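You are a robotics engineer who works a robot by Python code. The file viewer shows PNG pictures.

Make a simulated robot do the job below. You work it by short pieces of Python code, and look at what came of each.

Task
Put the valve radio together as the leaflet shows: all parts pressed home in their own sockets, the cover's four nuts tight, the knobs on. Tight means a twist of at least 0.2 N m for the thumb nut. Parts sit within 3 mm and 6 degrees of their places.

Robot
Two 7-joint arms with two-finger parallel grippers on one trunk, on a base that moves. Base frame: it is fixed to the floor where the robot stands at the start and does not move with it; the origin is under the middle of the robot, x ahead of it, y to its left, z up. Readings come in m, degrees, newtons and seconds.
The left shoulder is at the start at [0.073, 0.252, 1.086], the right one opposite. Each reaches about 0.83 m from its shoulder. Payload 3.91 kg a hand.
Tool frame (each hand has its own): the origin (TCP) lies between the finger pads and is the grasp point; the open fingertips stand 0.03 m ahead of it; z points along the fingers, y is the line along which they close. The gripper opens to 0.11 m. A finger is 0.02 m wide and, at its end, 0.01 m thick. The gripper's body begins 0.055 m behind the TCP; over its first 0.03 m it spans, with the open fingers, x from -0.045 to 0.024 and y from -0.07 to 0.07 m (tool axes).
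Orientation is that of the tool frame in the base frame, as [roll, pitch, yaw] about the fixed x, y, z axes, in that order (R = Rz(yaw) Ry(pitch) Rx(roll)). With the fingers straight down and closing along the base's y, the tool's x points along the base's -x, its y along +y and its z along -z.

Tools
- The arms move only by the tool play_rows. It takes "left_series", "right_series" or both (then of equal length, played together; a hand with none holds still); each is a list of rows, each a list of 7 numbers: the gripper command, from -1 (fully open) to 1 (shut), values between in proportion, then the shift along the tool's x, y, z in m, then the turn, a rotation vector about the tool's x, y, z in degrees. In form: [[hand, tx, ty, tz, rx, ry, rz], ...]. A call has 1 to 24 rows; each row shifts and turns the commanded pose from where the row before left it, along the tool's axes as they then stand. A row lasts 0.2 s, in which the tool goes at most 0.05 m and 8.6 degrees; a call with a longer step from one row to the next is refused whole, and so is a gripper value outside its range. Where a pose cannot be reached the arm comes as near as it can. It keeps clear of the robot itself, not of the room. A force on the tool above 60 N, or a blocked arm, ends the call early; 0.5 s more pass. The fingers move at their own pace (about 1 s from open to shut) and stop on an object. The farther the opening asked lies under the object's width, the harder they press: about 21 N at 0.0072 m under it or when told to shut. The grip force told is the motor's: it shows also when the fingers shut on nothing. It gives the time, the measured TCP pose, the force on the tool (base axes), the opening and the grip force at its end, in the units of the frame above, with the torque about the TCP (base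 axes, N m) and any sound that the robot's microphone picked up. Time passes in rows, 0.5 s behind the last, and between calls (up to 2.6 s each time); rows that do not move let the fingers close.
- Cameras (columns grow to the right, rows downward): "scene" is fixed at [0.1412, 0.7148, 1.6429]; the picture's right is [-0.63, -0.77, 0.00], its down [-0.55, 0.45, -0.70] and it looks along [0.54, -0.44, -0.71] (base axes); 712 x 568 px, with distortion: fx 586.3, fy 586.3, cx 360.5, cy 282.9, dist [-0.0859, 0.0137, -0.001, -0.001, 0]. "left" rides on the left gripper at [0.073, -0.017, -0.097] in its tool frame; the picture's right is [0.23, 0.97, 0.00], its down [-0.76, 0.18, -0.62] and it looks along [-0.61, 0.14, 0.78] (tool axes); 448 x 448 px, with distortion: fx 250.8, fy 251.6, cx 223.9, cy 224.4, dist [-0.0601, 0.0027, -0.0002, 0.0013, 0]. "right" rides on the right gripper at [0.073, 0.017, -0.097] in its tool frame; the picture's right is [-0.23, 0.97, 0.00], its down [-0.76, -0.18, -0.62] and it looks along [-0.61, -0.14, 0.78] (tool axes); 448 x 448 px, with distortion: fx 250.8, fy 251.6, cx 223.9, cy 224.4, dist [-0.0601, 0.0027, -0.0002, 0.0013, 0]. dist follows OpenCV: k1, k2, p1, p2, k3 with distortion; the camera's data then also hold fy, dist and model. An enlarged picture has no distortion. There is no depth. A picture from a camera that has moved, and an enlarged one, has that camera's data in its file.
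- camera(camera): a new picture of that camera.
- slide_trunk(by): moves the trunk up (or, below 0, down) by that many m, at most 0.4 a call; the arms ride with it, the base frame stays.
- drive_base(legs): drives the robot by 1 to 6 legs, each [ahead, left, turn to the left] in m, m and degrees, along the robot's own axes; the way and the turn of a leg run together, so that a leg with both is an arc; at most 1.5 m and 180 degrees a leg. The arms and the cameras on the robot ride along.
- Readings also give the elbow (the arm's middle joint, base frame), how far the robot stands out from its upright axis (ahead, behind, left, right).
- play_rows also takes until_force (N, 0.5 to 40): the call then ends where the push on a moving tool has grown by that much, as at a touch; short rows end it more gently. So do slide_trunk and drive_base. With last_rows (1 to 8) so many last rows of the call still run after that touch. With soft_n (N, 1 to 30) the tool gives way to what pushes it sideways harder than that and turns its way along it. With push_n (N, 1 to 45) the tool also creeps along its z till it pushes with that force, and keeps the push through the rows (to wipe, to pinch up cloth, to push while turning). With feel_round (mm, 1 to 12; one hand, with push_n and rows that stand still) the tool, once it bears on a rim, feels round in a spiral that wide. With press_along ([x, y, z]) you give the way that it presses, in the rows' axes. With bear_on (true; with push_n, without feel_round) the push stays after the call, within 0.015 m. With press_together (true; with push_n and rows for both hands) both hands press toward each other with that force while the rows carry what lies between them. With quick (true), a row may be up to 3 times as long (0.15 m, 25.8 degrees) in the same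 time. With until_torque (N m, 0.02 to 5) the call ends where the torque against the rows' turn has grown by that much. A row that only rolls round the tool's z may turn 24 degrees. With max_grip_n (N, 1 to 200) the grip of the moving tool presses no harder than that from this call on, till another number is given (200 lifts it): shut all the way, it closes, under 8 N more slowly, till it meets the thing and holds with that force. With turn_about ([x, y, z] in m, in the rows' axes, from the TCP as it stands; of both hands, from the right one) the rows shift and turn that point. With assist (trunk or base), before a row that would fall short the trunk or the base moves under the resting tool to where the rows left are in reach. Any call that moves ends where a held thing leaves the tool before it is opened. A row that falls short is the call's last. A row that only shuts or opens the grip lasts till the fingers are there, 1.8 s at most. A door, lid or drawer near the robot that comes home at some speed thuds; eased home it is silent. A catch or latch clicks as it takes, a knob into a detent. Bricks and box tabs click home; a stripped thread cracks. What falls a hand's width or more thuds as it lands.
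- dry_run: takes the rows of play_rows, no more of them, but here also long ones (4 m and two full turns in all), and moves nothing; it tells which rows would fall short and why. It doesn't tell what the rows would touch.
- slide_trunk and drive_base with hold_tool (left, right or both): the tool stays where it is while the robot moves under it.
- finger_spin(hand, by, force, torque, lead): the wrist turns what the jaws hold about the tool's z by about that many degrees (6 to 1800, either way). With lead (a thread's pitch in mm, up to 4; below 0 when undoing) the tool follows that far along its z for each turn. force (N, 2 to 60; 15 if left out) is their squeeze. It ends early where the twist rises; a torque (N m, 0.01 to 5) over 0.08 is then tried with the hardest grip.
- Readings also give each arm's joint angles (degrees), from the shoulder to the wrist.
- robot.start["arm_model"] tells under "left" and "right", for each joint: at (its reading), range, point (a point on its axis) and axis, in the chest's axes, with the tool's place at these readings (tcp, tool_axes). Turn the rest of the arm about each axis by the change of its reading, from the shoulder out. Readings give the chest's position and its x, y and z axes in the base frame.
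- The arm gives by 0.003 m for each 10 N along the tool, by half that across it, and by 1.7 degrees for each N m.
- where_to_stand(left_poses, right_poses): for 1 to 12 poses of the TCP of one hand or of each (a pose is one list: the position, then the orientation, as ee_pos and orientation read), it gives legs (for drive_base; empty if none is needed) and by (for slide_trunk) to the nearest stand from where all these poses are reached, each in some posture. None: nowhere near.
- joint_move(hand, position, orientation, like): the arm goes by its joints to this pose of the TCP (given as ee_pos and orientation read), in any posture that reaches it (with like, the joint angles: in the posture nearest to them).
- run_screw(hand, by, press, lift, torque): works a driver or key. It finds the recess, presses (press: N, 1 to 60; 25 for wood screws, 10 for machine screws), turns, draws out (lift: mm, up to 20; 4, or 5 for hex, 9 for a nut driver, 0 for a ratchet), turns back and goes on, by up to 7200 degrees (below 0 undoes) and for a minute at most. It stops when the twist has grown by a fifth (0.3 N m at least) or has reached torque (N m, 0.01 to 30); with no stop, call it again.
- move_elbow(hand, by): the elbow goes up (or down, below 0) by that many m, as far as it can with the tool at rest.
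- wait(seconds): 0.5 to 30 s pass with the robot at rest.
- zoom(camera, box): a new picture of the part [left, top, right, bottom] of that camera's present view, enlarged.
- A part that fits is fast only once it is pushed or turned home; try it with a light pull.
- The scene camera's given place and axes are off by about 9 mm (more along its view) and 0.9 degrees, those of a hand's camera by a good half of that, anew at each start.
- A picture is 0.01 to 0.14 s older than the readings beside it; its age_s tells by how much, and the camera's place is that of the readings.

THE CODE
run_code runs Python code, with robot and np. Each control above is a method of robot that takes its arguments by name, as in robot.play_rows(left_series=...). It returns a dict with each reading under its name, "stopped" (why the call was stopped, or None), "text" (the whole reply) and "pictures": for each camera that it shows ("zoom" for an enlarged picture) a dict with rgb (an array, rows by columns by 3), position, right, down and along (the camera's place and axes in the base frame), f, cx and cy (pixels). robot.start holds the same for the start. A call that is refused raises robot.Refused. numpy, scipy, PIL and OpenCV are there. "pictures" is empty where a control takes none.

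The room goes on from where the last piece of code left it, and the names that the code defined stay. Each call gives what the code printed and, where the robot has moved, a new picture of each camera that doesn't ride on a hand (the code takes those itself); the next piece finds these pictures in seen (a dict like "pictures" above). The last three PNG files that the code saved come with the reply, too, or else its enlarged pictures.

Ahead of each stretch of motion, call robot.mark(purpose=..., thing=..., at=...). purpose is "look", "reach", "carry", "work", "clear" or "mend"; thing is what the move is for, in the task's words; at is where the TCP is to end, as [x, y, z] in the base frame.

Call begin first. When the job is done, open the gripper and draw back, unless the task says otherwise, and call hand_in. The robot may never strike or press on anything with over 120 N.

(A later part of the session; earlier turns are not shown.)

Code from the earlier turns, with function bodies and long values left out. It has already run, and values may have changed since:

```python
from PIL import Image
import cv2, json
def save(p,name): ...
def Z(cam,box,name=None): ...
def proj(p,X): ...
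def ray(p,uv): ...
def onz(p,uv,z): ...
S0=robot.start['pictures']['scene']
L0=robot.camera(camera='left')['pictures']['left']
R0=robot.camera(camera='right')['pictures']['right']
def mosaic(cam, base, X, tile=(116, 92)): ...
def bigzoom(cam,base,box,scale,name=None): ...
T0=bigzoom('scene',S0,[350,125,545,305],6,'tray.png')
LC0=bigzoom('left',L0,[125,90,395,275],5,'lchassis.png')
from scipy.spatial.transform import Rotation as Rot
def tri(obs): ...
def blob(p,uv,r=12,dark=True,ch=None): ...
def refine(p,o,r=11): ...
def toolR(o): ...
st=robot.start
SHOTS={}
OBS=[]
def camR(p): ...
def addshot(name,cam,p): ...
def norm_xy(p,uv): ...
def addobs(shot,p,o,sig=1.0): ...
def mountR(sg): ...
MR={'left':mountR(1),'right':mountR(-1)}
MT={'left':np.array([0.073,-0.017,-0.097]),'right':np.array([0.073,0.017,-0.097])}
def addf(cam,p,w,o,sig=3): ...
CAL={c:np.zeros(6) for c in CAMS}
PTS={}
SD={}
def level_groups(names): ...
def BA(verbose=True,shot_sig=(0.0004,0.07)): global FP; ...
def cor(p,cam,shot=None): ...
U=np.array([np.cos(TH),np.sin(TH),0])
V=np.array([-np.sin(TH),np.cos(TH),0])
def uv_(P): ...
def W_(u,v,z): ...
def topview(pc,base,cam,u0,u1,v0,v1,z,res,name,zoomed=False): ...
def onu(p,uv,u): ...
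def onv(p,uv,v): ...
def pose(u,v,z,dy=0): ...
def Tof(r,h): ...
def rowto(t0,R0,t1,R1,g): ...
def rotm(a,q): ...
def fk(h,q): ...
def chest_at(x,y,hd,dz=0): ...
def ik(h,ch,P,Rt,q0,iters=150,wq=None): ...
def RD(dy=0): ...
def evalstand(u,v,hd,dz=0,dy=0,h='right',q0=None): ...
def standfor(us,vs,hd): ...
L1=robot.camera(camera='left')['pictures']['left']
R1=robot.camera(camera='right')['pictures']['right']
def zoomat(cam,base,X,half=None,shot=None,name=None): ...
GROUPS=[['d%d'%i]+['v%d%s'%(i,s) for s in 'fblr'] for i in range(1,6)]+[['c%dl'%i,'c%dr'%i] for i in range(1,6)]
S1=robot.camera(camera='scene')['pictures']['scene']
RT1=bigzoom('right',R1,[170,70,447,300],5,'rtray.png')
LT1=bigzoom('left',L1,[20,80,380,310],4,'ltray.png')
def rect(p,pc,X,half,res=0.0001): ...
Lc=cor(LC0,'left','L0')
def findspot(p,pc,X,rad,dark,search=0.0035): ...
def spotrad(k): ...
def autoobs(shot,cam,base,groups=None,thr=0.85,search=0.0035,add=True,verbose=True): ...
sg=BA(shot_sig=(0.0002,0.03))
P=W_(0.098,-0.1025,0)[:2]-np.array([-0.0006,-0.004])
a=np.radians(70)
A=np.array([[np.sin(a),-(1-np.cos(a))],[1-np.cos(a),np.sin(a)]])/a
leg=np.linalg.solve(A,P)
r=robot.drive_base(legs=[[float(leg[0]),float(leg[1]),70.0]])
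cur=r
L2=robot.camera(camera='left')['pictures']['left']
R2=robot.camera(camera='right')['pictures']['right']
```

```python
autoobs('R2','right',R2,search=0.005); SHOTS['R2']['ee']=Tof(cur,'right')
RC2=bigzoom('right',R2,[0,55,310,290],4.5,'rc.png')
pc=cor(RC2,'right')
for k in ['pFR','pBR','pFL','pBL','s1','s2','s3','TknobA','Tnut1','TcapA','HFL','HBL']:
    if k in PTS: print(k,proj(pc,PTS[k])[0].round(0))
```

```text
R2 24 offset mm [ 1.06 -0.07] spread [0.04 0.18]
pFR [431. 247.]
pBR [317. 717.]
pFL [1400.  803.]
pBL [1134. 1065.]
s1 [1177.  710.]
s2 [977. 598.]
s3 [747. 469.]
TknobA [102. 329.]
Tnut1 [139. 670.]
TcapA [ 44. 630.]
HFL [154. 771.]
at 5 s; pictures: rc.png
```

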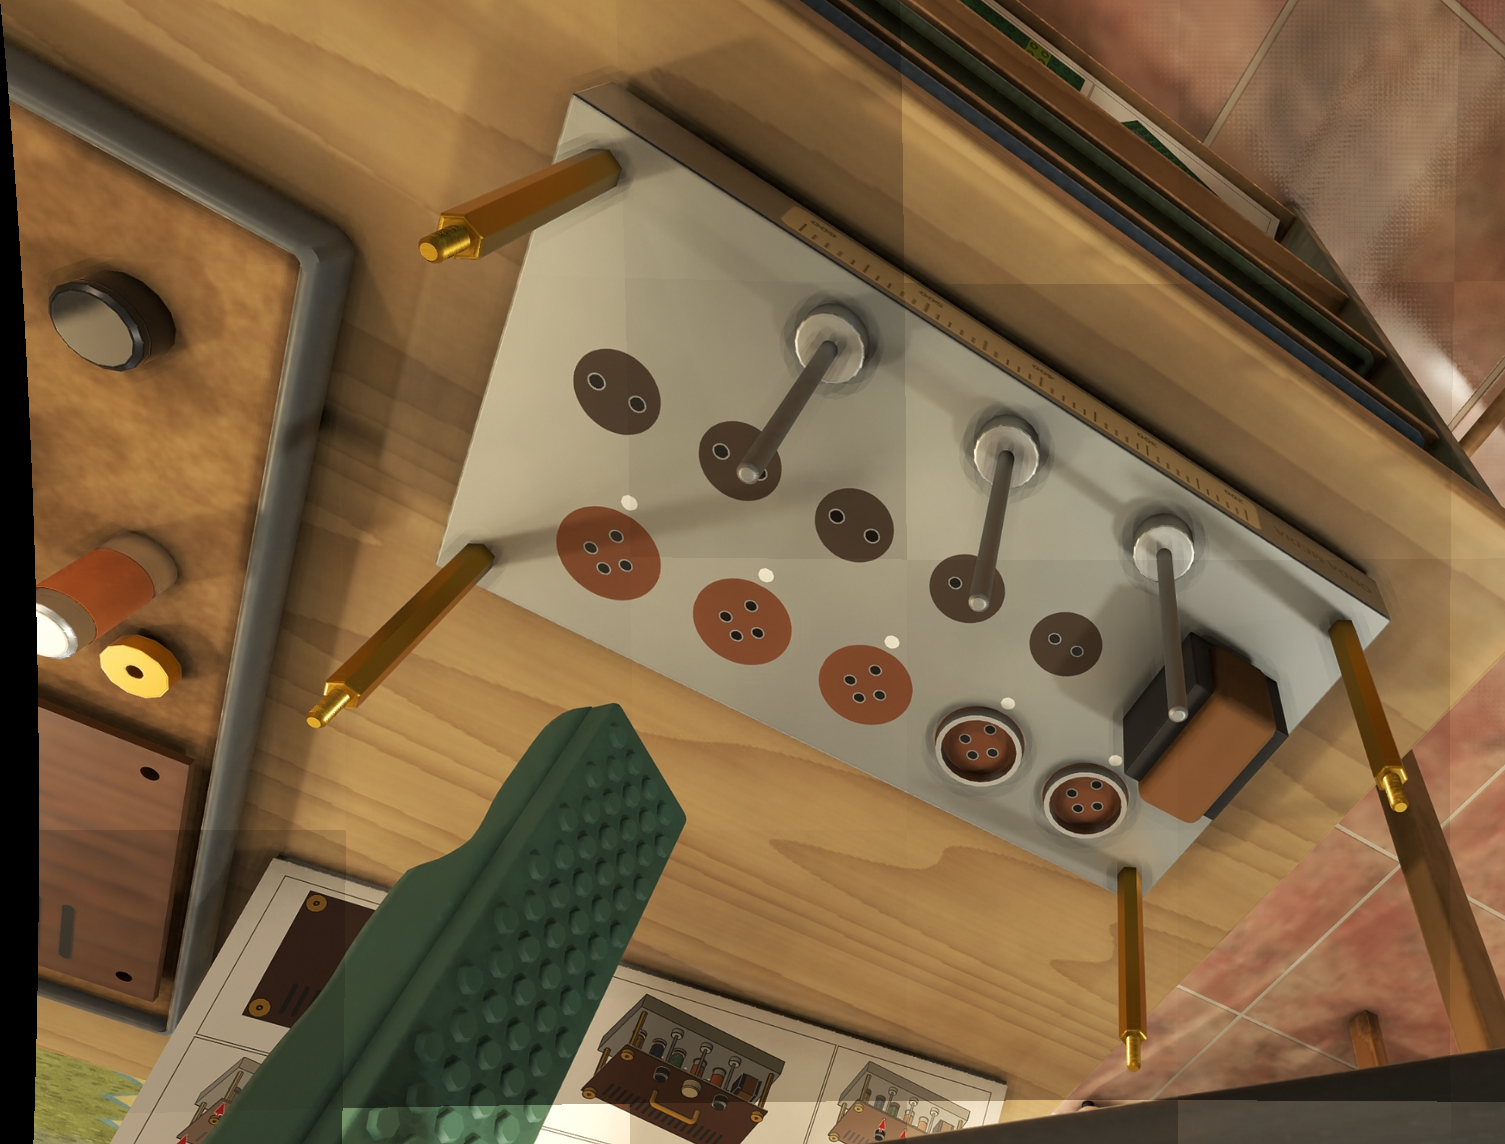

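```python
addobs('R2',RC2,{'pFR':(429,251),'pBR':(314,721),'pFL':(1400,808),'pBL':(1133,1068),'s1':(1178,714),'s2':(978,602),'s3':(747,473),'TknobA':(94,326),'Tnut1':(134,671),'HFL':(149,773),'HBL':(123,976)},1.7)
def tool_from_cam(p,h):
    Rt=camR(p)@MR[h].T; return p['position']-Rt@MT[h],Rt
def avgpose(a,b,w=0.5):
    return a[0]*(1-w)+b[0]*w, a[1]@Rot.from_rotvec(w*Rot.from_matrix(a[1].T@b[1]).as_rotvec()).as_matrix()
def fuse_shot(s):
    sh=SHOTS[s]; h=sh['cam']
    if 'raw' not in sh: sh['raw']=(sh['pos'].copy(),sh['R'].copy())
    Rt=sh['raw'][1]@MR[h].T; t=sh['raw'][0]-Rt@MT[h]
    t,Rt=avgpose((t,Rt),sh['ee']); sh['pos']=t+Rt@MT[h]; sh['R']=Rt@MR[h]
for s in SHOTS:
    if 'ee' in SHOTS[s]: fuse_shot(s)
def cor(p,cam,shot=None):
    q=dict(p); c=CAL[cam]
    if shot in SHOTS: R=SHOTS[shot]['R']; t=SHOTS[shot]['pos']
    else: R=camR(p); t=p['position']
    t=t+R@c[:3]; R=R@Rot.from_rotvec(c[3:]).as_matrix()
    if shot in SD: R=Rot.from_rotvec(SD[shot][3:]).as_matrix()@R; t=t+SD[shot][:3]
    q.update(position=t,right=R[:,0],down=R[:,1],along=R[:,2]); return q
sg=BA(shot_sig=(0.00045,0.07)); print(uv_(PTS['d3']),sg['d3'])
from scipy.interpolate import PchipInterpolator
def G(w): return float(np.clip(1-2*w/0.11,-1,1))
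GRIP=-1.0; CAMNOW=R2
def now():
    return avgpose(Tof(cur,'right'),tool_from_cam(CAMNOW,'right'))
def plan(wps,start=None,vmax=0.04,amax=7.0,vend=0.012,vstart=0.015,rad=0.04):
    """wps: list of (pos, R, grip). corners are rounded; returns rows"""
    t0,R0=start or now()
    Ps=[t0]+[np.array(w[0],float) for w in wps]; Rs=[R0]+[w[1] for w in wps]; Gs=[GRIP]+[w[2] for w in wps]
    rv=[Rot.from_matrix(R0.T@R).as_rotvec() for R in Rs]
    K=vmax/np.radians(amax)
    Q=np.array([np.r_[p,K*r] for p,r in zip(Ps,rv)])
    seg=lambda d: np.maximum(np.linalg.norm(d[...,:3],axis=-1),np.linalg.norm(d[...,3:],axis=-1))
    pts=[np.r_[Q[0],Gs[0]]]; Qg=np.c_[Q,Gs]
    for i in range(1,len(Q)-1):
        l0=seg(Q[i]-Q[i-1]); l1=seg(Q[i+1]-Q[i]); rr=wps[i-1][3] if len(wps[i-1])>3 else rad
        a=Qg[i]+(Qg[i-1]-Qg[i])*min(rr/max(l0,1e-9),0.5); b=Qg[i]+(Qg[i+1]-Qg[i])*min(rr/max(l1,1e-9),0.5)
        for s in np.linspace(0,1,12): pts.append((1-s)**2*a+2*s*(1-s)*Qg[i]+s*s*b)
    pts.append(Qg[-1]); pts=np.array(pts)
    S=np.r_[0,np.cumsum(seg(np.diff(pts[:,:6],axis=0))+1e-9)]; L=S[-1]
    n=1
    while True:
        k=np.arange(n); v=np.minimum(np.minimum(vstart*(1+k*0.9),vend*(1+(n-1-k)*0.9)),vmax)
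        if v.sum()>=L: break
        n+=1
    ss=np.cumsum(v)*L/v.sum(); rows=[]; tp,Rp=t0,R0
    for s in ss:
        q=np.array([np.interp(s,S,pts[:,j]) for j in range(7)])
        R=R0@Rot.from_rotvec(q[3:6]/K).as_matrix(); rows.append(rowto(tp,Rp,q[:3],R,q[6])); tp,Rp=q[:3],R
    return rows
def show(r):
    t,R=now(); e=Rot.from_matrix(R@RD().T).as_rotvec()
    print('t',r['t'],'stopped',r['stopped'],'| uvz',uv_(t),'tilt u,v,yaw',np.degrees([e@U,e@V,e[2]]).round(2),'| F',uv_(np.array(r['right_wrist_force'])).round(1),'M',uv_(np.array(r['right_moment'])).round(2),'| w',r['right_gripper_width'],'f',r['right_finger_force'],'| q',r['right_joint angles'],'elb',uv_(np.array(r['right_elbow'])).round(2))
    known=('t:','left_','right_','trunk travel','robot x','stands out','chest ')
    ex=[l for l in r['text'].split('\n') if not l.startswith(known)]
    if ex: print('   >>',' / '.join(ex))
LOG=[]
def after(r):
    global cur,CAMNOW
    cur=r; CAMNOW=robot.camera(camera='right')['pictures']['right']; LOG.append((Tof(r,'right'),tool_from_cam(CAMNOW,'right'))); show(r); return r
def play(rows,check=True,**kw):
    global GRIP
    if check:
        for i in range(0,1):
            d=robot.dry_run(right_series=rows[:24])['text']
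            if 'every row is in reach' not in d: print('DRY:',d); raise RuntimeError('not in reach')
    for i in range(0,len(rows),24):
        r=robot.play_rows(right_series=rows[i:i+24],**kw); GRIP=rows[i:i+24][-1][0]
        if r['stopped']: break
    return after(r)
def go(wps,**kw):
    pk={k:kw.pop(k) for k in list(kw) if k in('vmax','amax','vend','vstart','rad','start')}
    return play(plan(wps,**pk),**kw)
def shot(name,groups=None,**kw):
    addshot(name,'right',CAMNOW); SHOTS[name]['ee']=Tof(cur,'right')
    autoobs(name,'right',CAMNOW,groups,**kw); SHOTS[name]['ee']=Tof(cur,'right'); fuse_shot(name)
rows=plan([(W_(0.54,-0.03,1.14),RD(22),-1),(W_(0.66,-0.27,1.09),RD(0),-1),(W_(0.79,-0.352,1.02),RD(0),G(0.05))]); print(len(rows),robot.dry_run(right_series=rows[:24])['text'])
go([(W_(0.53,-0.01,1.14),RD(22),-1)])
shot('R3'); save(CAMNOW,'r.png')
```

```text
scene [-2.7  0.8 -9.1] [ 0.01 -0.65 -1.  ] +- [2.1 1.7 2.6] [0.09 0.12 0.11]
left [ 5.8 -4.9 -0.4] [ 0.15  0.32 -0.31] +- [0.4 0.7 1.6] [0.11 0.12 0.1 ]
right [ 6.8 -1.   4.7] [-0.07 -0.45  0.2 ] +- [0.4 0.7 1.5] [0.1  0.11 0.09]
fp [0.0095 0.0297 0.0007] rms 0.51 finger res [-0.1 -0.1 -0.1  0.5  0.  -0.3 -0.  -0.9  0.1 -0.2  0.1  0.2  0.2  0.4 -0.1  0.1]
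worst [('L0', 'TcanA', np.float64(2.7)), ('L0', 'bFR', np.float64(2.3)), ('R0', 'bFR', np.float64(1.8)), ('L1', 'pFR', np.float64(1.4)), ('S0', 'TcanA', np.float64(1.4)), ('L1', 'TknobA', np.float64(1.3))]
shots {'L0': [0.2, -0.05, 0.32, -0.03, -0.11, 0.04], 'R0': [0.18, -0.05, 0.16, 0.02, -0.05, -0.04], 'L1': [-0.03, 0.25, -0.17, 0.05, 0.09, -0.04], 'R1': [-0.19, 0.03, -0.2, -0.03, 0.08, 0.04], 'R2': [-0.15, -0.2, -0.1, 0.01, 0.0, -0.0]}
[0.5802 0.1258 0.8797] [0.0014 0.001  0.0024]
19 every row is in reach
t 7.0 stopped None | uvz [ 0.5292 -0.0115  1.1383] tilt u,v,yaw [-0.05 -0.   21.97] | F [ 0.2 -0.1  0.6] M [ 0.01 -0.    0.  ] | w 0.11 f 0.1 | q [132.6, 58.2, -81.6, 126.1, -66.3, 103.5, -84.2] elb [ 0.64 -0.29  1.24]
   >> right joints allow a turn about the tool's z of: [260.0, -90.0]
R3 19 offset mm [-0.09 -0.38] spread [0.06 0.21]
at 7 s; pictures: scene, r.png
```

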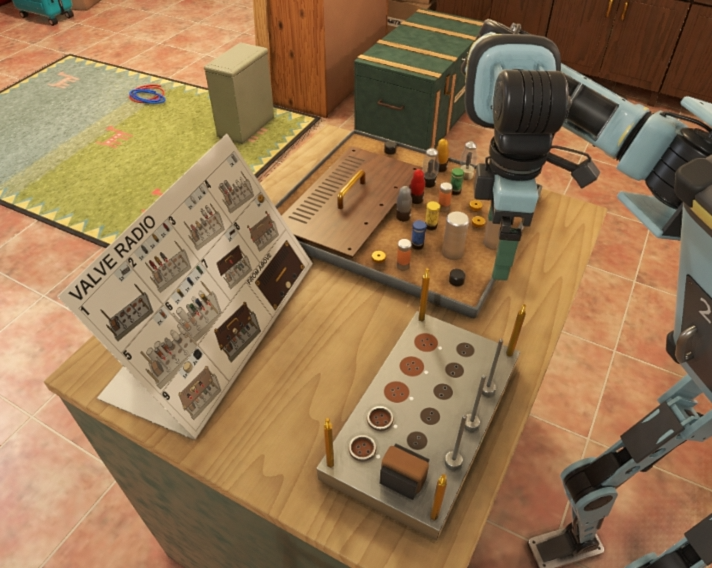

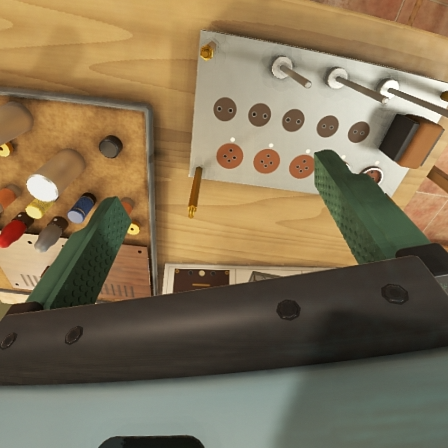

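```python
R3=CAMNOW
RT3=bigzoom('right',R3,[0,30,260,290],5,'rt.png')
GS=bigzoom('scene',S0,[460,130,620,300],6,'gs.png')
pc=cor(RT3,'right','R3')
for k in ['pFR','pBR','TknobA','Tnut1','TcapA','Tblue','Tyellow','TcanA','Tnut3','Dgrey','Dred','HFL','HBL','Hs2','Hs3']:
    if k in PTS: print(k,proj(pc,PTS[k])[0].round(0))
t,R=now(); gc=cor(GS,'scene'); img=GS['rgb'].copy()
def drawbox(img,pc,t,R,xs,ys,zs,col):
    C=np.array([[x,y,z] for x in xs for y in ys for z in zs]); q=proj(pc,C@R.T+t)
    for i in range(8):
        for b in (1,2,4):
            if not i&b: cv2.line(img,tuple(q[i].astype(int)),tuple(q[i|b].astype(int)),col,1,cv2.LINE_AA)
drawbox(img,gc,t,R,(-0.045,0.024),(-0.07,0.07),(-0.055,-0.085),(255,0,0))
drawbox(img,gc,t,R,(-0.01,0.01),(0.055,0.065),(0.03,0.0),(255,255,0))
Image.fromarray(img).save('gs.png')
```

```text
pFR [1150.  206.]
pBR [1078. 1039.]
TknobA [656. 693.]
Tnut1 [ 780. 1098.]
TcapA [ 700. 1074.]
Tblue [ 483. 1036.]
Tyellow [ 256. 1010.]
TcanA [300. 896.]
Dgrey [ 375. 1049.]
Dred [ 175. 1027.]
HFL [ 819. 1211.]
HBL [ 841. 1448.]
Hs2 [ 420. 1187.]
Hs3 [ 233. 1168.]
at 7 s; pictures: rt.png, gs.png
```

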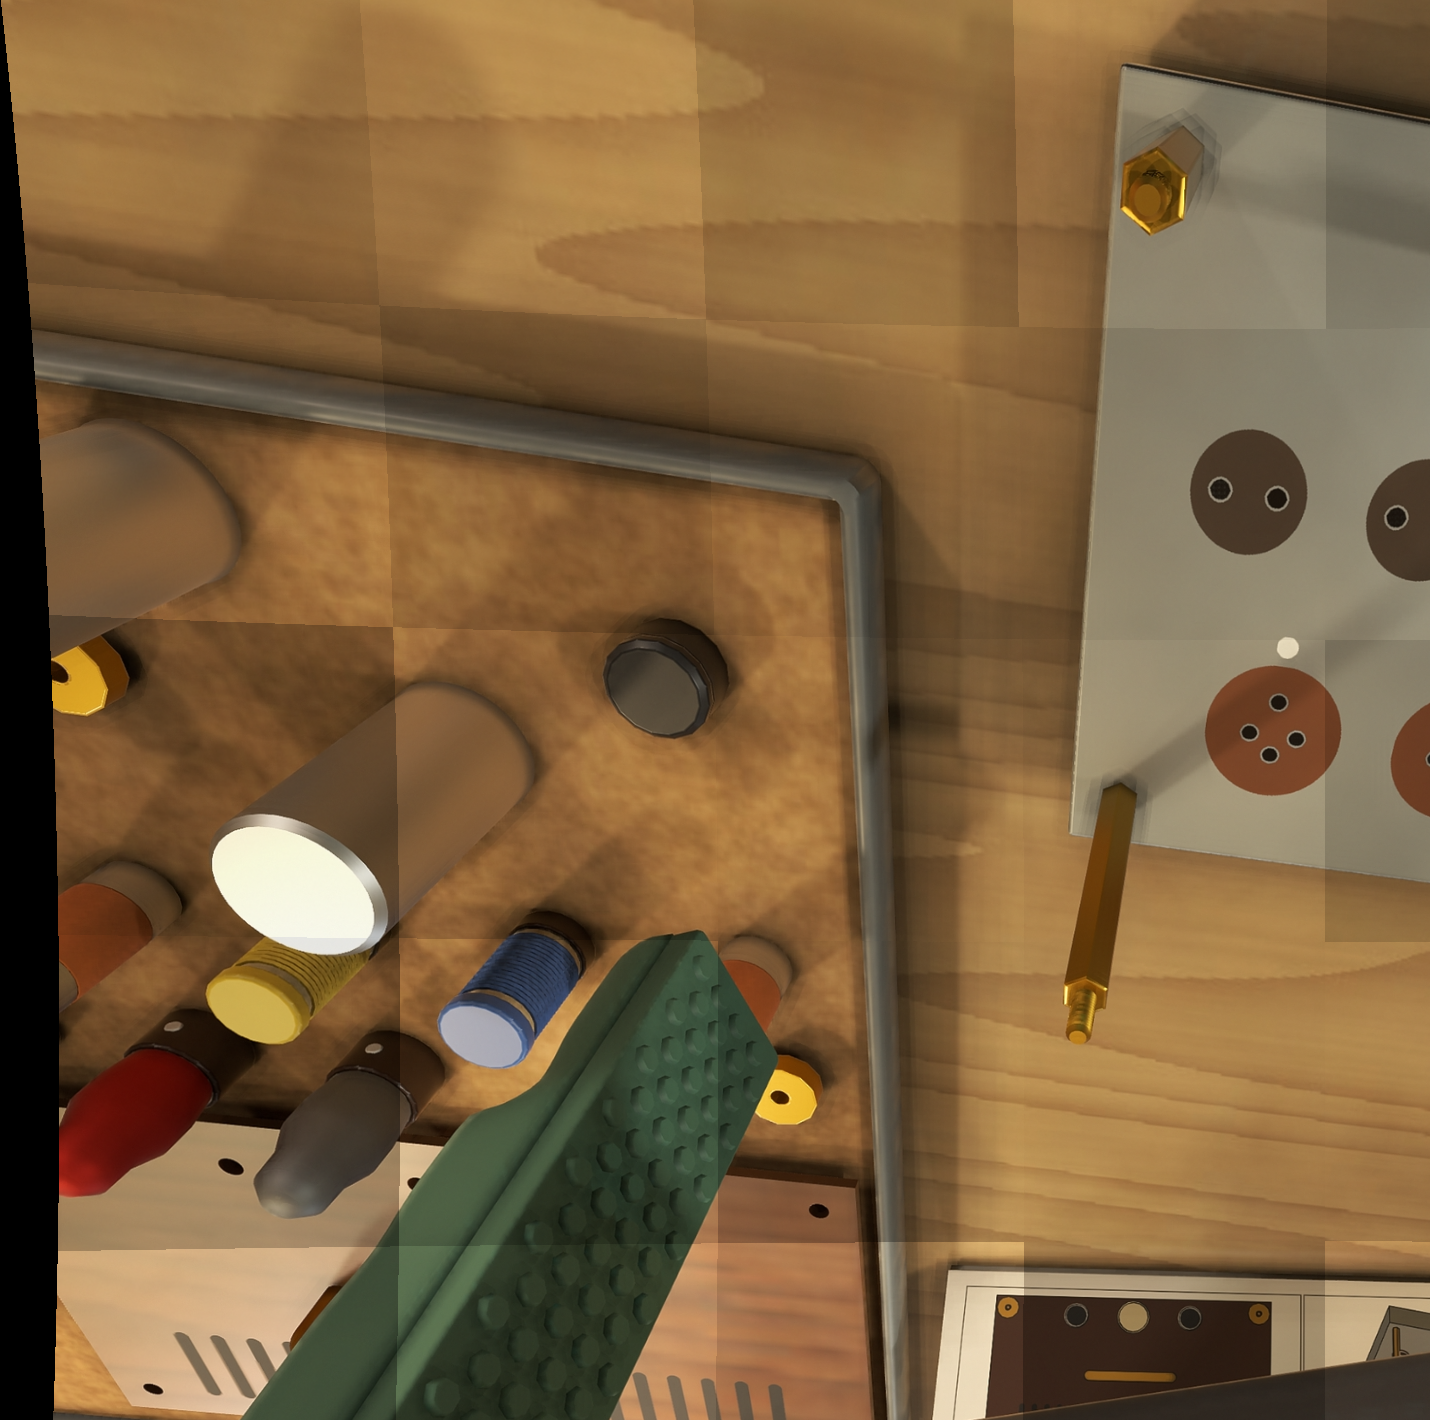

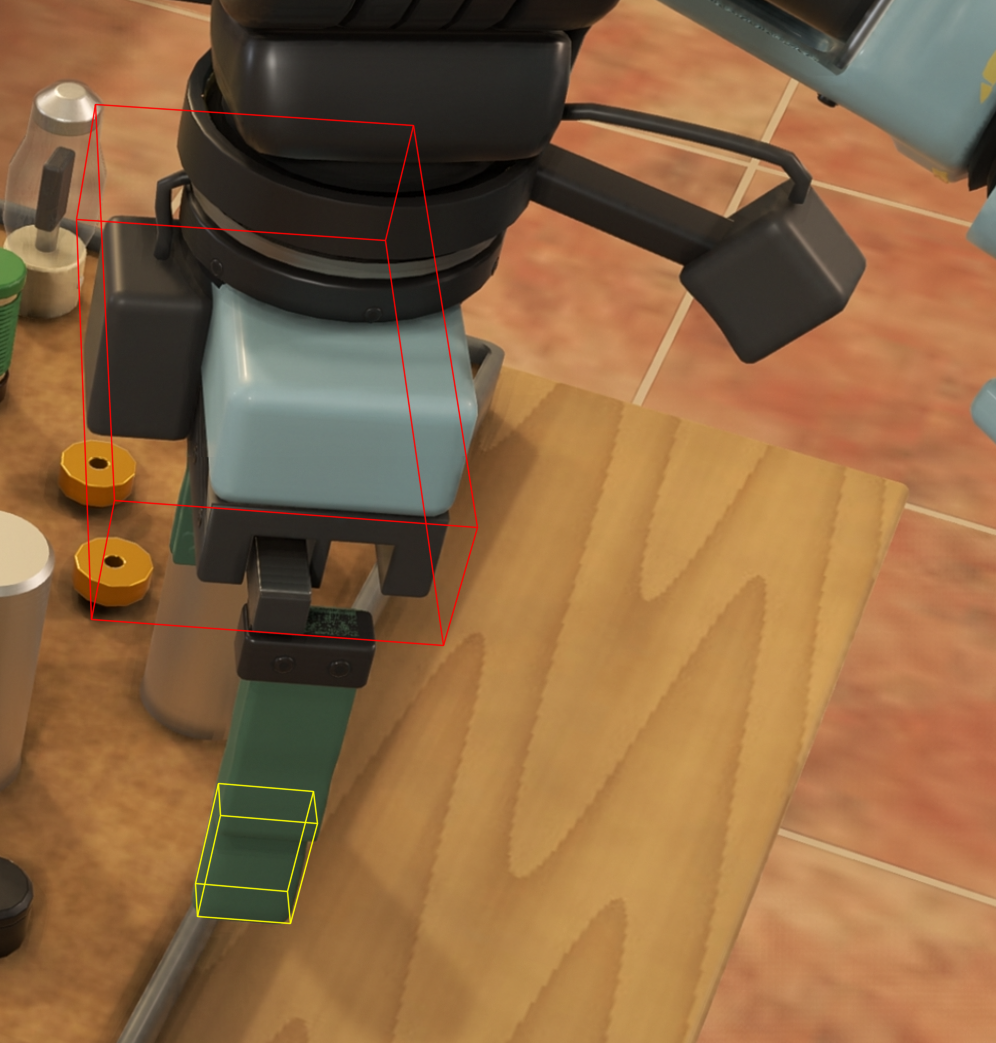

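```python
addobs('R3',RT3,{'pFR':(1147,200),'pBR':(1078,1037),'TknobA':(655,690),'Tnut1':(780,1097),'Tblue':(482,1035),'Tyellow':(253,1008),'TcanA':(294,889),'Dgrey':(374,1048),'Dred':(173,1026),'HFL':(818,1210),'Hs3':(230,1166),'HBR':(153,1388),'kFR':(1124,66),'kBR':(1070,833)},1.7)
go([(W_(0.67,-0.29,1.085),RD(0),-1)])
R4=CAMNOW; addshot('R4','right',R4); SHOTS['R4']['ee']=Tof(cur,'right'); fuse_shot('R4')
RT4=bigzoom('right',R4,[0,20,447,310],3.2,'rt.png')
```

```text
t 9.7 stopped None | uvz [ 0.6715 -0.2885  1.0831] tilt u,v,yaw [0.07 0.12 0.03] | F [ 0.4 -0.2 -0.2] M [-0.   -0.03 -0.01] | w 0.11 f 0.0 | q [121.8, 109.3, -76.8, 120.6, -81.1, 109.7, -121.2] elb [ 0.5  -0.52  1.16]
   >> right joints allow a turn about the tool's z of: [290.0, -50.0]
at 10 s; pictures: scene, rt.png
```

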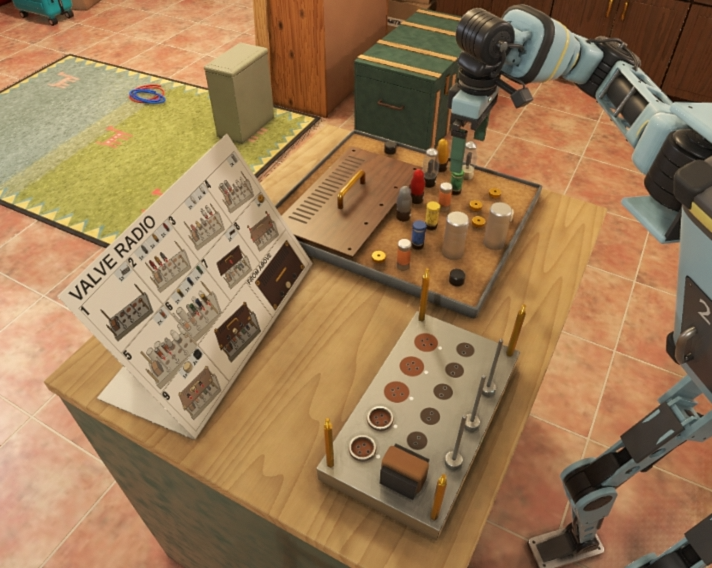

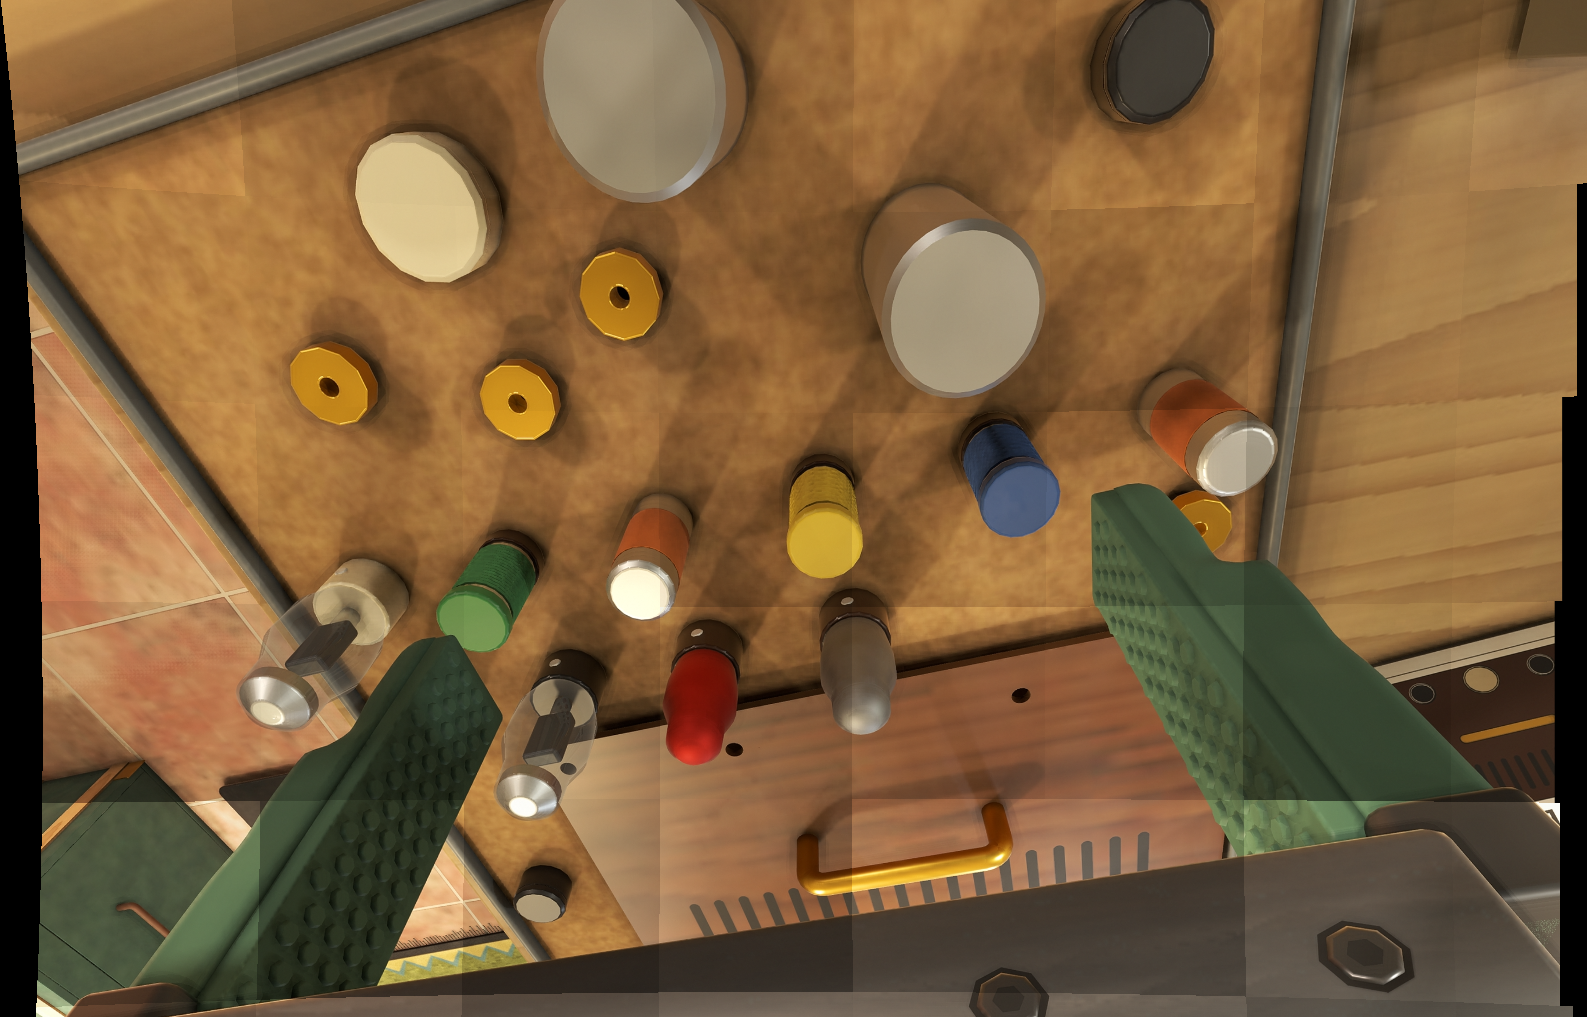

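```python
OBS[:]=[o for o in OBS if o[1] not in('TcanA','TcanB')]
addobs('R4',RT4,{'Tnut3':(619.5,296.5),'Tnut2':(517.5,402.5),'Tnut4':(329,386),'TcapB':(641,593),'TcapA':(1236,456),'Tyellow':(824,543),'Tblue':(1019,500),'Tgreen':(472,621),'Dgrey':(847,601),'Dred':(697,632),'Dgb':(554.5,662.5),'Hs1':(1020.5,695),'Hs3':(734,749),'TknobB':(539,907),'Tgb':(522,806),'Tgt':(267,712),'TknobA':(1164,58),'Tcream':(421,207)},1.5)
addobs('S0',T0,{'Tgb':(496,158),'Tgt':(731,112)},2)
sg=BA(shot_sig=(0.00045,0.07))
d=PTS['d5']-PTS['d1']; TH=np.arctan2(d[0],-d[1]); print(np.degrees(TH))
U=np.array([np.cos(TH),np.sin(TH),0]); V=np.array([-np.sin(TH),np.cos(TH),0])
for k in PTS:
    if k[0] in 'TDHpsk' or k in('d1','d5','v1f','v1b','v1l','v1r','c1l','c1r','c5l','c5r'): print(k,uv_(PTS[k]),(sg[k]*1000).round(1))
VS=bigzoom('scene',S0,[388,130,482,225],6); 
Image.fromarray(VS['rgb']).resize((VS['rgb'].shape[1]*2,VS['rgb'].shape[0]*2),Image.BICUBIC).save('vs.png')
```

```text
scene [-2.5  0.6 -7.2] [-0.03 -0.6  -1.06] +- [1.8 1.5 1.8] [0.07 0.09 0.08]
left [ 5.7 -4.8 -0.2] [ 0.23  0.34 -0.32] +- [0.3 0.7 1.5] [0.1  0.09 0.08]
right [ 6.6 -0.9  4.8] [-0.01 -0.38  0.22] +- [0.3 0.7 1.4] [0.09 0.07 0.07]
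fp [0.0095 0.0297 0.0007] rms 0.49 finger res [-0.1 -0.2 -0.1  0.6  0.2 -0.1  0.1 -0.8  0.1 -0.2  0.1  0.2  0.1  0.4 -0.3  0. ]
worst [('L0', 'bFR', np.float64(2.3)), ('R4', 'TcapA', np.float64(2.0)), ('R0', 'bFR', np.float64(1.8)), ('L1', 'pFR', np.float64(1.5)), ('R2', 'TknobA', np.float64(1.5)), ('S0', 'HFL', np.float64(1.3))]
shots {'L0': [0.15, -0.16, 0.33, -0.04, -0.11, 0.05], 'R0': [0.06, -0.03, 0.07, 0.01, -0.02, -0.02], 'L1': [-0.01, 0.22, -0.28, 0.05, 0.1, -0.05], 'R1': [-0.18, 0.06, -0.38, -0.06, 0.11, 0.07], 'R2': [-0.12, -0.28, -0.24, 0.0, 0.0, -0.0], 'R3': [-0.06, 0.28, 0.2, 0.09, 0.01, -0.04], 'R4': [0.17, -0.12, 0.29, -0.01, -0.02, 0.0]}
23.641458441395
Traceback (most recent call last):
  File "code23", line 9, in <module>
    if k[0] in 'TDHpsk' or k in('d1','d5','v1f','v1b','v1l','v1r','c1l','c1r','c5l','c5r'): print(k,uv_(PTS[k]),(sg[k]*1000).round(1))
                                                                                                                 ~~^^^
KeyError: 'd1'
at 10 s; pictures: none, as the robot has not moved
```

```python
def reframe():
    global TH,U,V
    a=[]
    for s in 'blr':
        P=np.array([PTS['v%d%s'%(i,s)] for i in range(1,6)]); d=np.polyfit(np.arange(5),P,1)[0]; a.append(np.arctan2(d[0],-d[1]))
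    TH=float(np.mean(a)); U=np.array([np.cos(TH),np.sin(TH),0]); V=np.array([-np.sin(TH),np.cos(TH),0]); print('TH',np.degrees(TH),np.degrees(a))
    if not any(o[1]=='d1' for o in OBS): PTS['d1']=PTS['d2']+PTS['v1b']-PTS['v2b']
reframe()
for k in sg:
    if k[0] in 'TDHpskb' or k in('d5','v1f','v1b','v1l','v1r','v5f','v5b','v5l','v5r','c1l','c1r','c5l','c5r'): print(k,uv_(PTS[k]),(sg[k]*1000).round(1))
VS=bigzoom('scene',S0,[388,130,482,225],6); 
VS2=dict(VS); VS2.update(rgb=cv2.resize(VS['rgb'],None,fx=2,fy=2,interpolation=cv2.INTER_CUBIC),f=VS['f']*2,cx=VS['cx']*2+0.5,cy=VS['cy']*2+0.5); save(VS2,'vs.png')
```

```text
TH 23.322555451520206 [23.3264 23.3223 23.319 ]
pBL [0.6323 0.2808 1.0002] [1.  0.9 1.7]
pFL [0.4733 0.2814 1.0003] [0.8 0.8 1.7]
pBR [ 0.6328 -0.0283  1.0003] [1.  0.5 1.7]
s1 [0.4811 0.1966 1.0051] [0.8 0.7 1.7]
s2 [0.4812 0.1267 1.0051] [0.8 0.5 1.7]
s3 [0.4811 0.057  1.0051] [0.8 0.5 1.7]
d5 [0.5788 0.0144 0.8805] [0.8 0.5 1.8]
v1f [0.595  0.238  0.8804] [0.9 0.8 1.8]
v1b [0.6112 0.238  0.8805] [0.9 0.8 1.8]
v1l [0.6052 0.245  0.8805] [0.9 0.8 1.8]
v1r [0.6053 0.231  0.8804] [0.9 0.8 1.8]
v5f [0.595  0.0145 0.8805] [0.9 0.5 1.8]
v5b [0.6113 0.0145 0.8805] [0.9 0.5 1.8]
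v5l [0.6053 0.0215 0.8805] [0.9 0.5 1.8]
v5r [0.6052 0.0075 0.8805] [0.9 0.5 1.8]
c1l [0.5408 0.1939 0.8805] [0.8 0.7 1.8]
c1r [0.5407 0.1828 0.8805] [0.8 0.7 1.8]
c5l [0.5406 0.005  0.8805] [0.8 0.5 1.8]
c5r [ 0.5406 -0.0099  0.8805] [0.8 0.5 1.8]
pFR [ 0.4731 -0.0282  1.0002] [0.7 0.4 1.7]
kFR [ 0.4584 -0.0423  0.8804] [0.8 0.5 1.8]
kBR [ 0.6457 -0.0424  0.8805] [1.  0.6 1.8]
kFL [0.4588 0.2952 0.8805] [0.9 1.  1.8]
kBL [0.6457 0.2957 0.8805] [1.2 1.2 1.8]
bFL [0.4584 0.2941 0.8432] [0.9 1.  2.1]
bFR [ 0.4591 -0.0404  0.8432] [1.2 0.9 2.1]
TknobA [ 0.619  -0.1639  0.8788] [0.9 0.6 1.7]
TcapA [ 0.7251 -0.1509  0.9202] [1.1 0.7 1.8]
Tblue [ 0.7255 -0.219   0.9146] [1.1 0.6 1.8]
Tyellow [ 0.7257 -0.287   0.9143] [1.2 0.7 1.9]
Tnut1 [ 0.7738 -0.1426  0.8738] [1.6 0.7 2.1]
Hs1 [ 0.8413 -0.2173  0.873 ] [1.4 0.8 1.9]
HFL [ 0.832  -0.1324  0.8731] [1.4 0.8 1.9]
Dgrey [ 0.7739 -0.2864  0.8721] [1.4 0.8 2. ]
Dred [ 0.7736 -0.3538  0.8727] [1.6 0.9 2.1]
Tnut2 [ 0.665  -0.3872  0.8735] [1.3 0.9 2.1]
Tnut4 [ 0.6438 -0.4505  0.8739] [1.4 1.1 2.2]
Tcream [ 0.6024 -0.3875  0.8808] [1.1 1.  2.4]
Hs2 [ 0.8419 -0.2874  0.873 ] [1.6 1.1 1.9]
Hs3 [ 0.8422 -0.357   0.873 ] [1.5 0.9 1.9]
HFR [ 0.835  -0.4418  0.873 ] [1.8 1.3 1.9]
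HBL [ 0.992  -0.1315  0.873 ] [2.2 1.2 1.9]
Tnut3 [ 0.641  -0.3381  0.8737] [1.2 0.8 2.2]
HBR [ 0.9942 -0.4404  0.873 ] [2.1 1.2 1.9]
TcapB [ 0.7259 -0.3542  0.9209] [1.5 0.9 2.2]
Tgreen [ 0.7263 -0.4231  0.9141] [1.8 1.3 2.5]
TknobB [ 0.9245 -0.4972  0.8793] [2.7 1.6 2.6]
Dgb [ 0.7742 -0.422   0.872 ] [2.  1.3 2.5]
Tgb [ 0.7901 -0.4225  0.9498] [2.  1.2 2.3]
Tgt [ 0.7263 -0.4895  0.9508] [2.7 2.2 3. ]
at 10 s; pictures: vs.png
```

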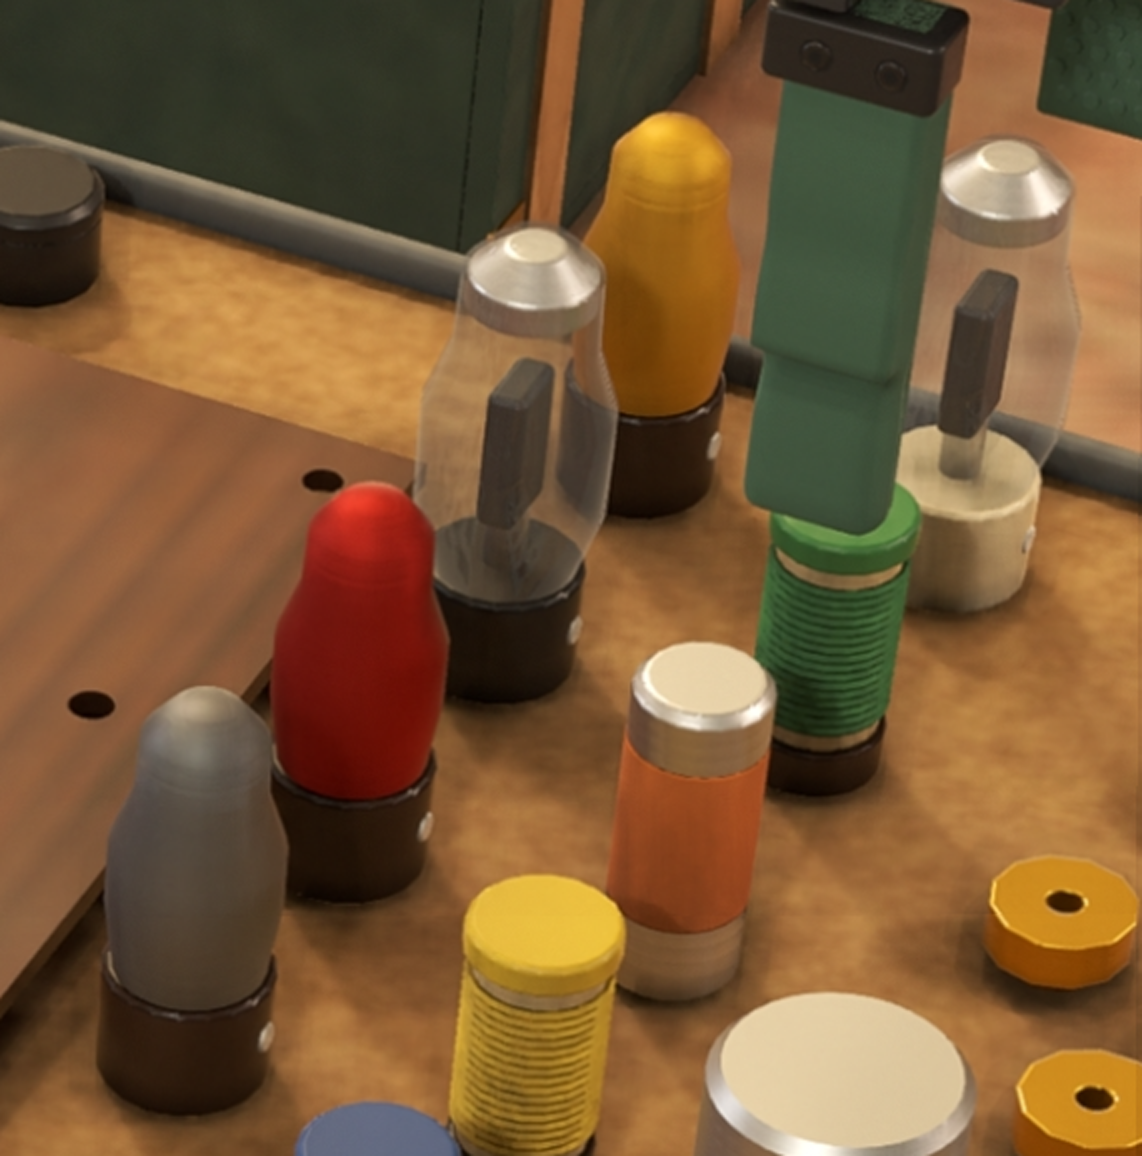

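```python
def axisdist(pc,uv,C):
    r=ray(pc,uv)[0]; d=np.array(C[:2])-pc['position'][:2]; t=(d@r[:2])/(r[:2]@r[:2]); X=pc['position']+t*r
    n=np.array([-r[1],r[0]])/np.linalg.norm(r[:2]); return round(float((X[:2]-C[:2])@n*1000),1),round(float(X[2]),4)
vc=cor(VS2,'scene')
Cg=W_(0.7892,-0.2868,0)
for uv in [(98,1060),(271,1060),(101,965),(277,975),(107,920),(281,920),(107,858),(288,858),(120,805),(280,810),(133,780),(274,780),(139,750),(273,750)]: print('grey',uv,axisdist(vc,uv,Cg))
Cg=W_(0.7895,-0.4225,0)
for uv in [(414,490),(606,520),(421,400),(617,420),(452,335),(603,360),(463,275),(606,280),(578,640)]: print('glass',uv,axisdist(vc,uv,Cg))
print('grey bottom',onv(vc,(180,1111),-0.2868+0.0142),'base top',onv(vc,(190,1012),-0.2868+0.0142),'top',onv(vc,(208,700),-0.2868))
print('gb bottom',onv(vc,(495,699),-0.4225+0.0142))
Cg=W_(0.7257,-0.3545,0)
for uv in [(631,690),(776,695),(609,885),(750,900),(741,960)]: print('cap',uv,axisdist(vc,uv,Cg))
print('cap bottom',onv(vc,(672,998),-0.3545+0.012))
Cg=W_(0.7257,-0.287,0)
for uv in [(465,915),(626,920),(463,985),(614,1000),(451,1100),(602,1110)]: print('coil',uv,axisdist(vc,uv,Cg))
print('green bottom',onv(vc,(815,796),-0.4228+0.012))
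```

```text
grey (98, 1060) (15.0, 0.8593)
grey (271, 1060) (-15.3, 0.8619)
grey (101, 965) (15.5, 0.8805)
grey (277, 975) (-15.0, 0.8808)
grey (107, 920) (15.0, 0.8903)
grey (281, 920) (-14.9, 0.8928)
grey (107, 858) (15.7, 0.9037)
grey (288, 858) (-15.2, 0.9062)
grey (120, 805) (14.0, 0.9151)
grey (280, 810) (-13.2, 0.9162)
grey (133, 780) (12.1, 0.9205)
grey (274, 780) (-11.7, 0.9224)
grey (139, 750) (11.4, 0.9268)
grey (273, 750) (-11.2, 0.9286)
glass (414, 490) (17.9, 0.8961)
glass (606, 520) (-17.7, 0.8933)
glass (421, 400) (18.3, 0.9157)
glass (617, 420) (-17.5, 0.915)
glass (452, 335) (13.8, 0.9299)
glass (603, 360) (-13.7, 0.9274)
glass (463, 275) (12.9, 0.9426)
glass (606, 280) (-12.6, 0.9441)
glass (578, 640) (-15.2, 0.866)
grey bottom [ 0.7832 -0.2726  0.8615] base top [ 0.7827 -0.2726  0.8837] top [ 0.7896 -0.2868  0.9378]
gb bottom [ 0.7832 -0.4083  0.862 ]
cap (631, 690) (12.4, 0.9175)
cap (776, 695) (-12.3, 0.9198)
cap (609, 885) (12.0, 0.8751)
cap (750, 900) (-13.0, 0.8754)
cap (741, 960) (-12.9, 0.862)
cap bottom [ 0.72   -0.3425  0.8619]
coil (465, 915) (13.5, 0.9148)
coil (626, 920) (-13.2, 0.9172)
coil (463, 985) (12.5, 0.9)
coil (614, 1000) (-13.0, 0.9001)
coil (451, 1100) (12.4, 0.8749)
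coil (602, 1110) (-13.3, 0.8762)
green bottom [ 0.7203 -0.4108  0.861 ]
at 10 s; pictures: none, as the robot has not moved
```

```python
ZC=0.8620; ZS=0.8805
robot.mark(purpose='reach',thing='red valve',at=[float(x) for x in W_(0.7892,-0.3542,ZC+0.064)])
go([(W_(0.7892,-0.3542,1.03),RD(10),G(0.052)),(W_(0.7892,-0.3542,0.965),RD(10),G(0.052))])
R5=CAMNOW; addshot('R5','right',R5); SHOTS['R5']['ee']=Tof(cur,'right'); fuse_shot('R5')
RT5=bigzoom('right',R5,[80,20,380,300],4,'rt.png')
```

```text
t 11.7 stopped None | uvz [ 0.7888 -0.3549  0.968 ] tilt u,v,yaw [ 0.09 -0.03 10.26] | F [0.6 0.1 0.1] M [ 0.01 -0.    0.04] | w 0.0524 f 0.0 | q [103.8, 105.3, -85.1, 93.4, -87.6, 85.5, -155.8] elb [ 0.52 -0.51  1.19]
   >> right joints allow a turn about the tool's z of: [320.0, -10.0]
at 12 s; pictures: scene, rt.png
```

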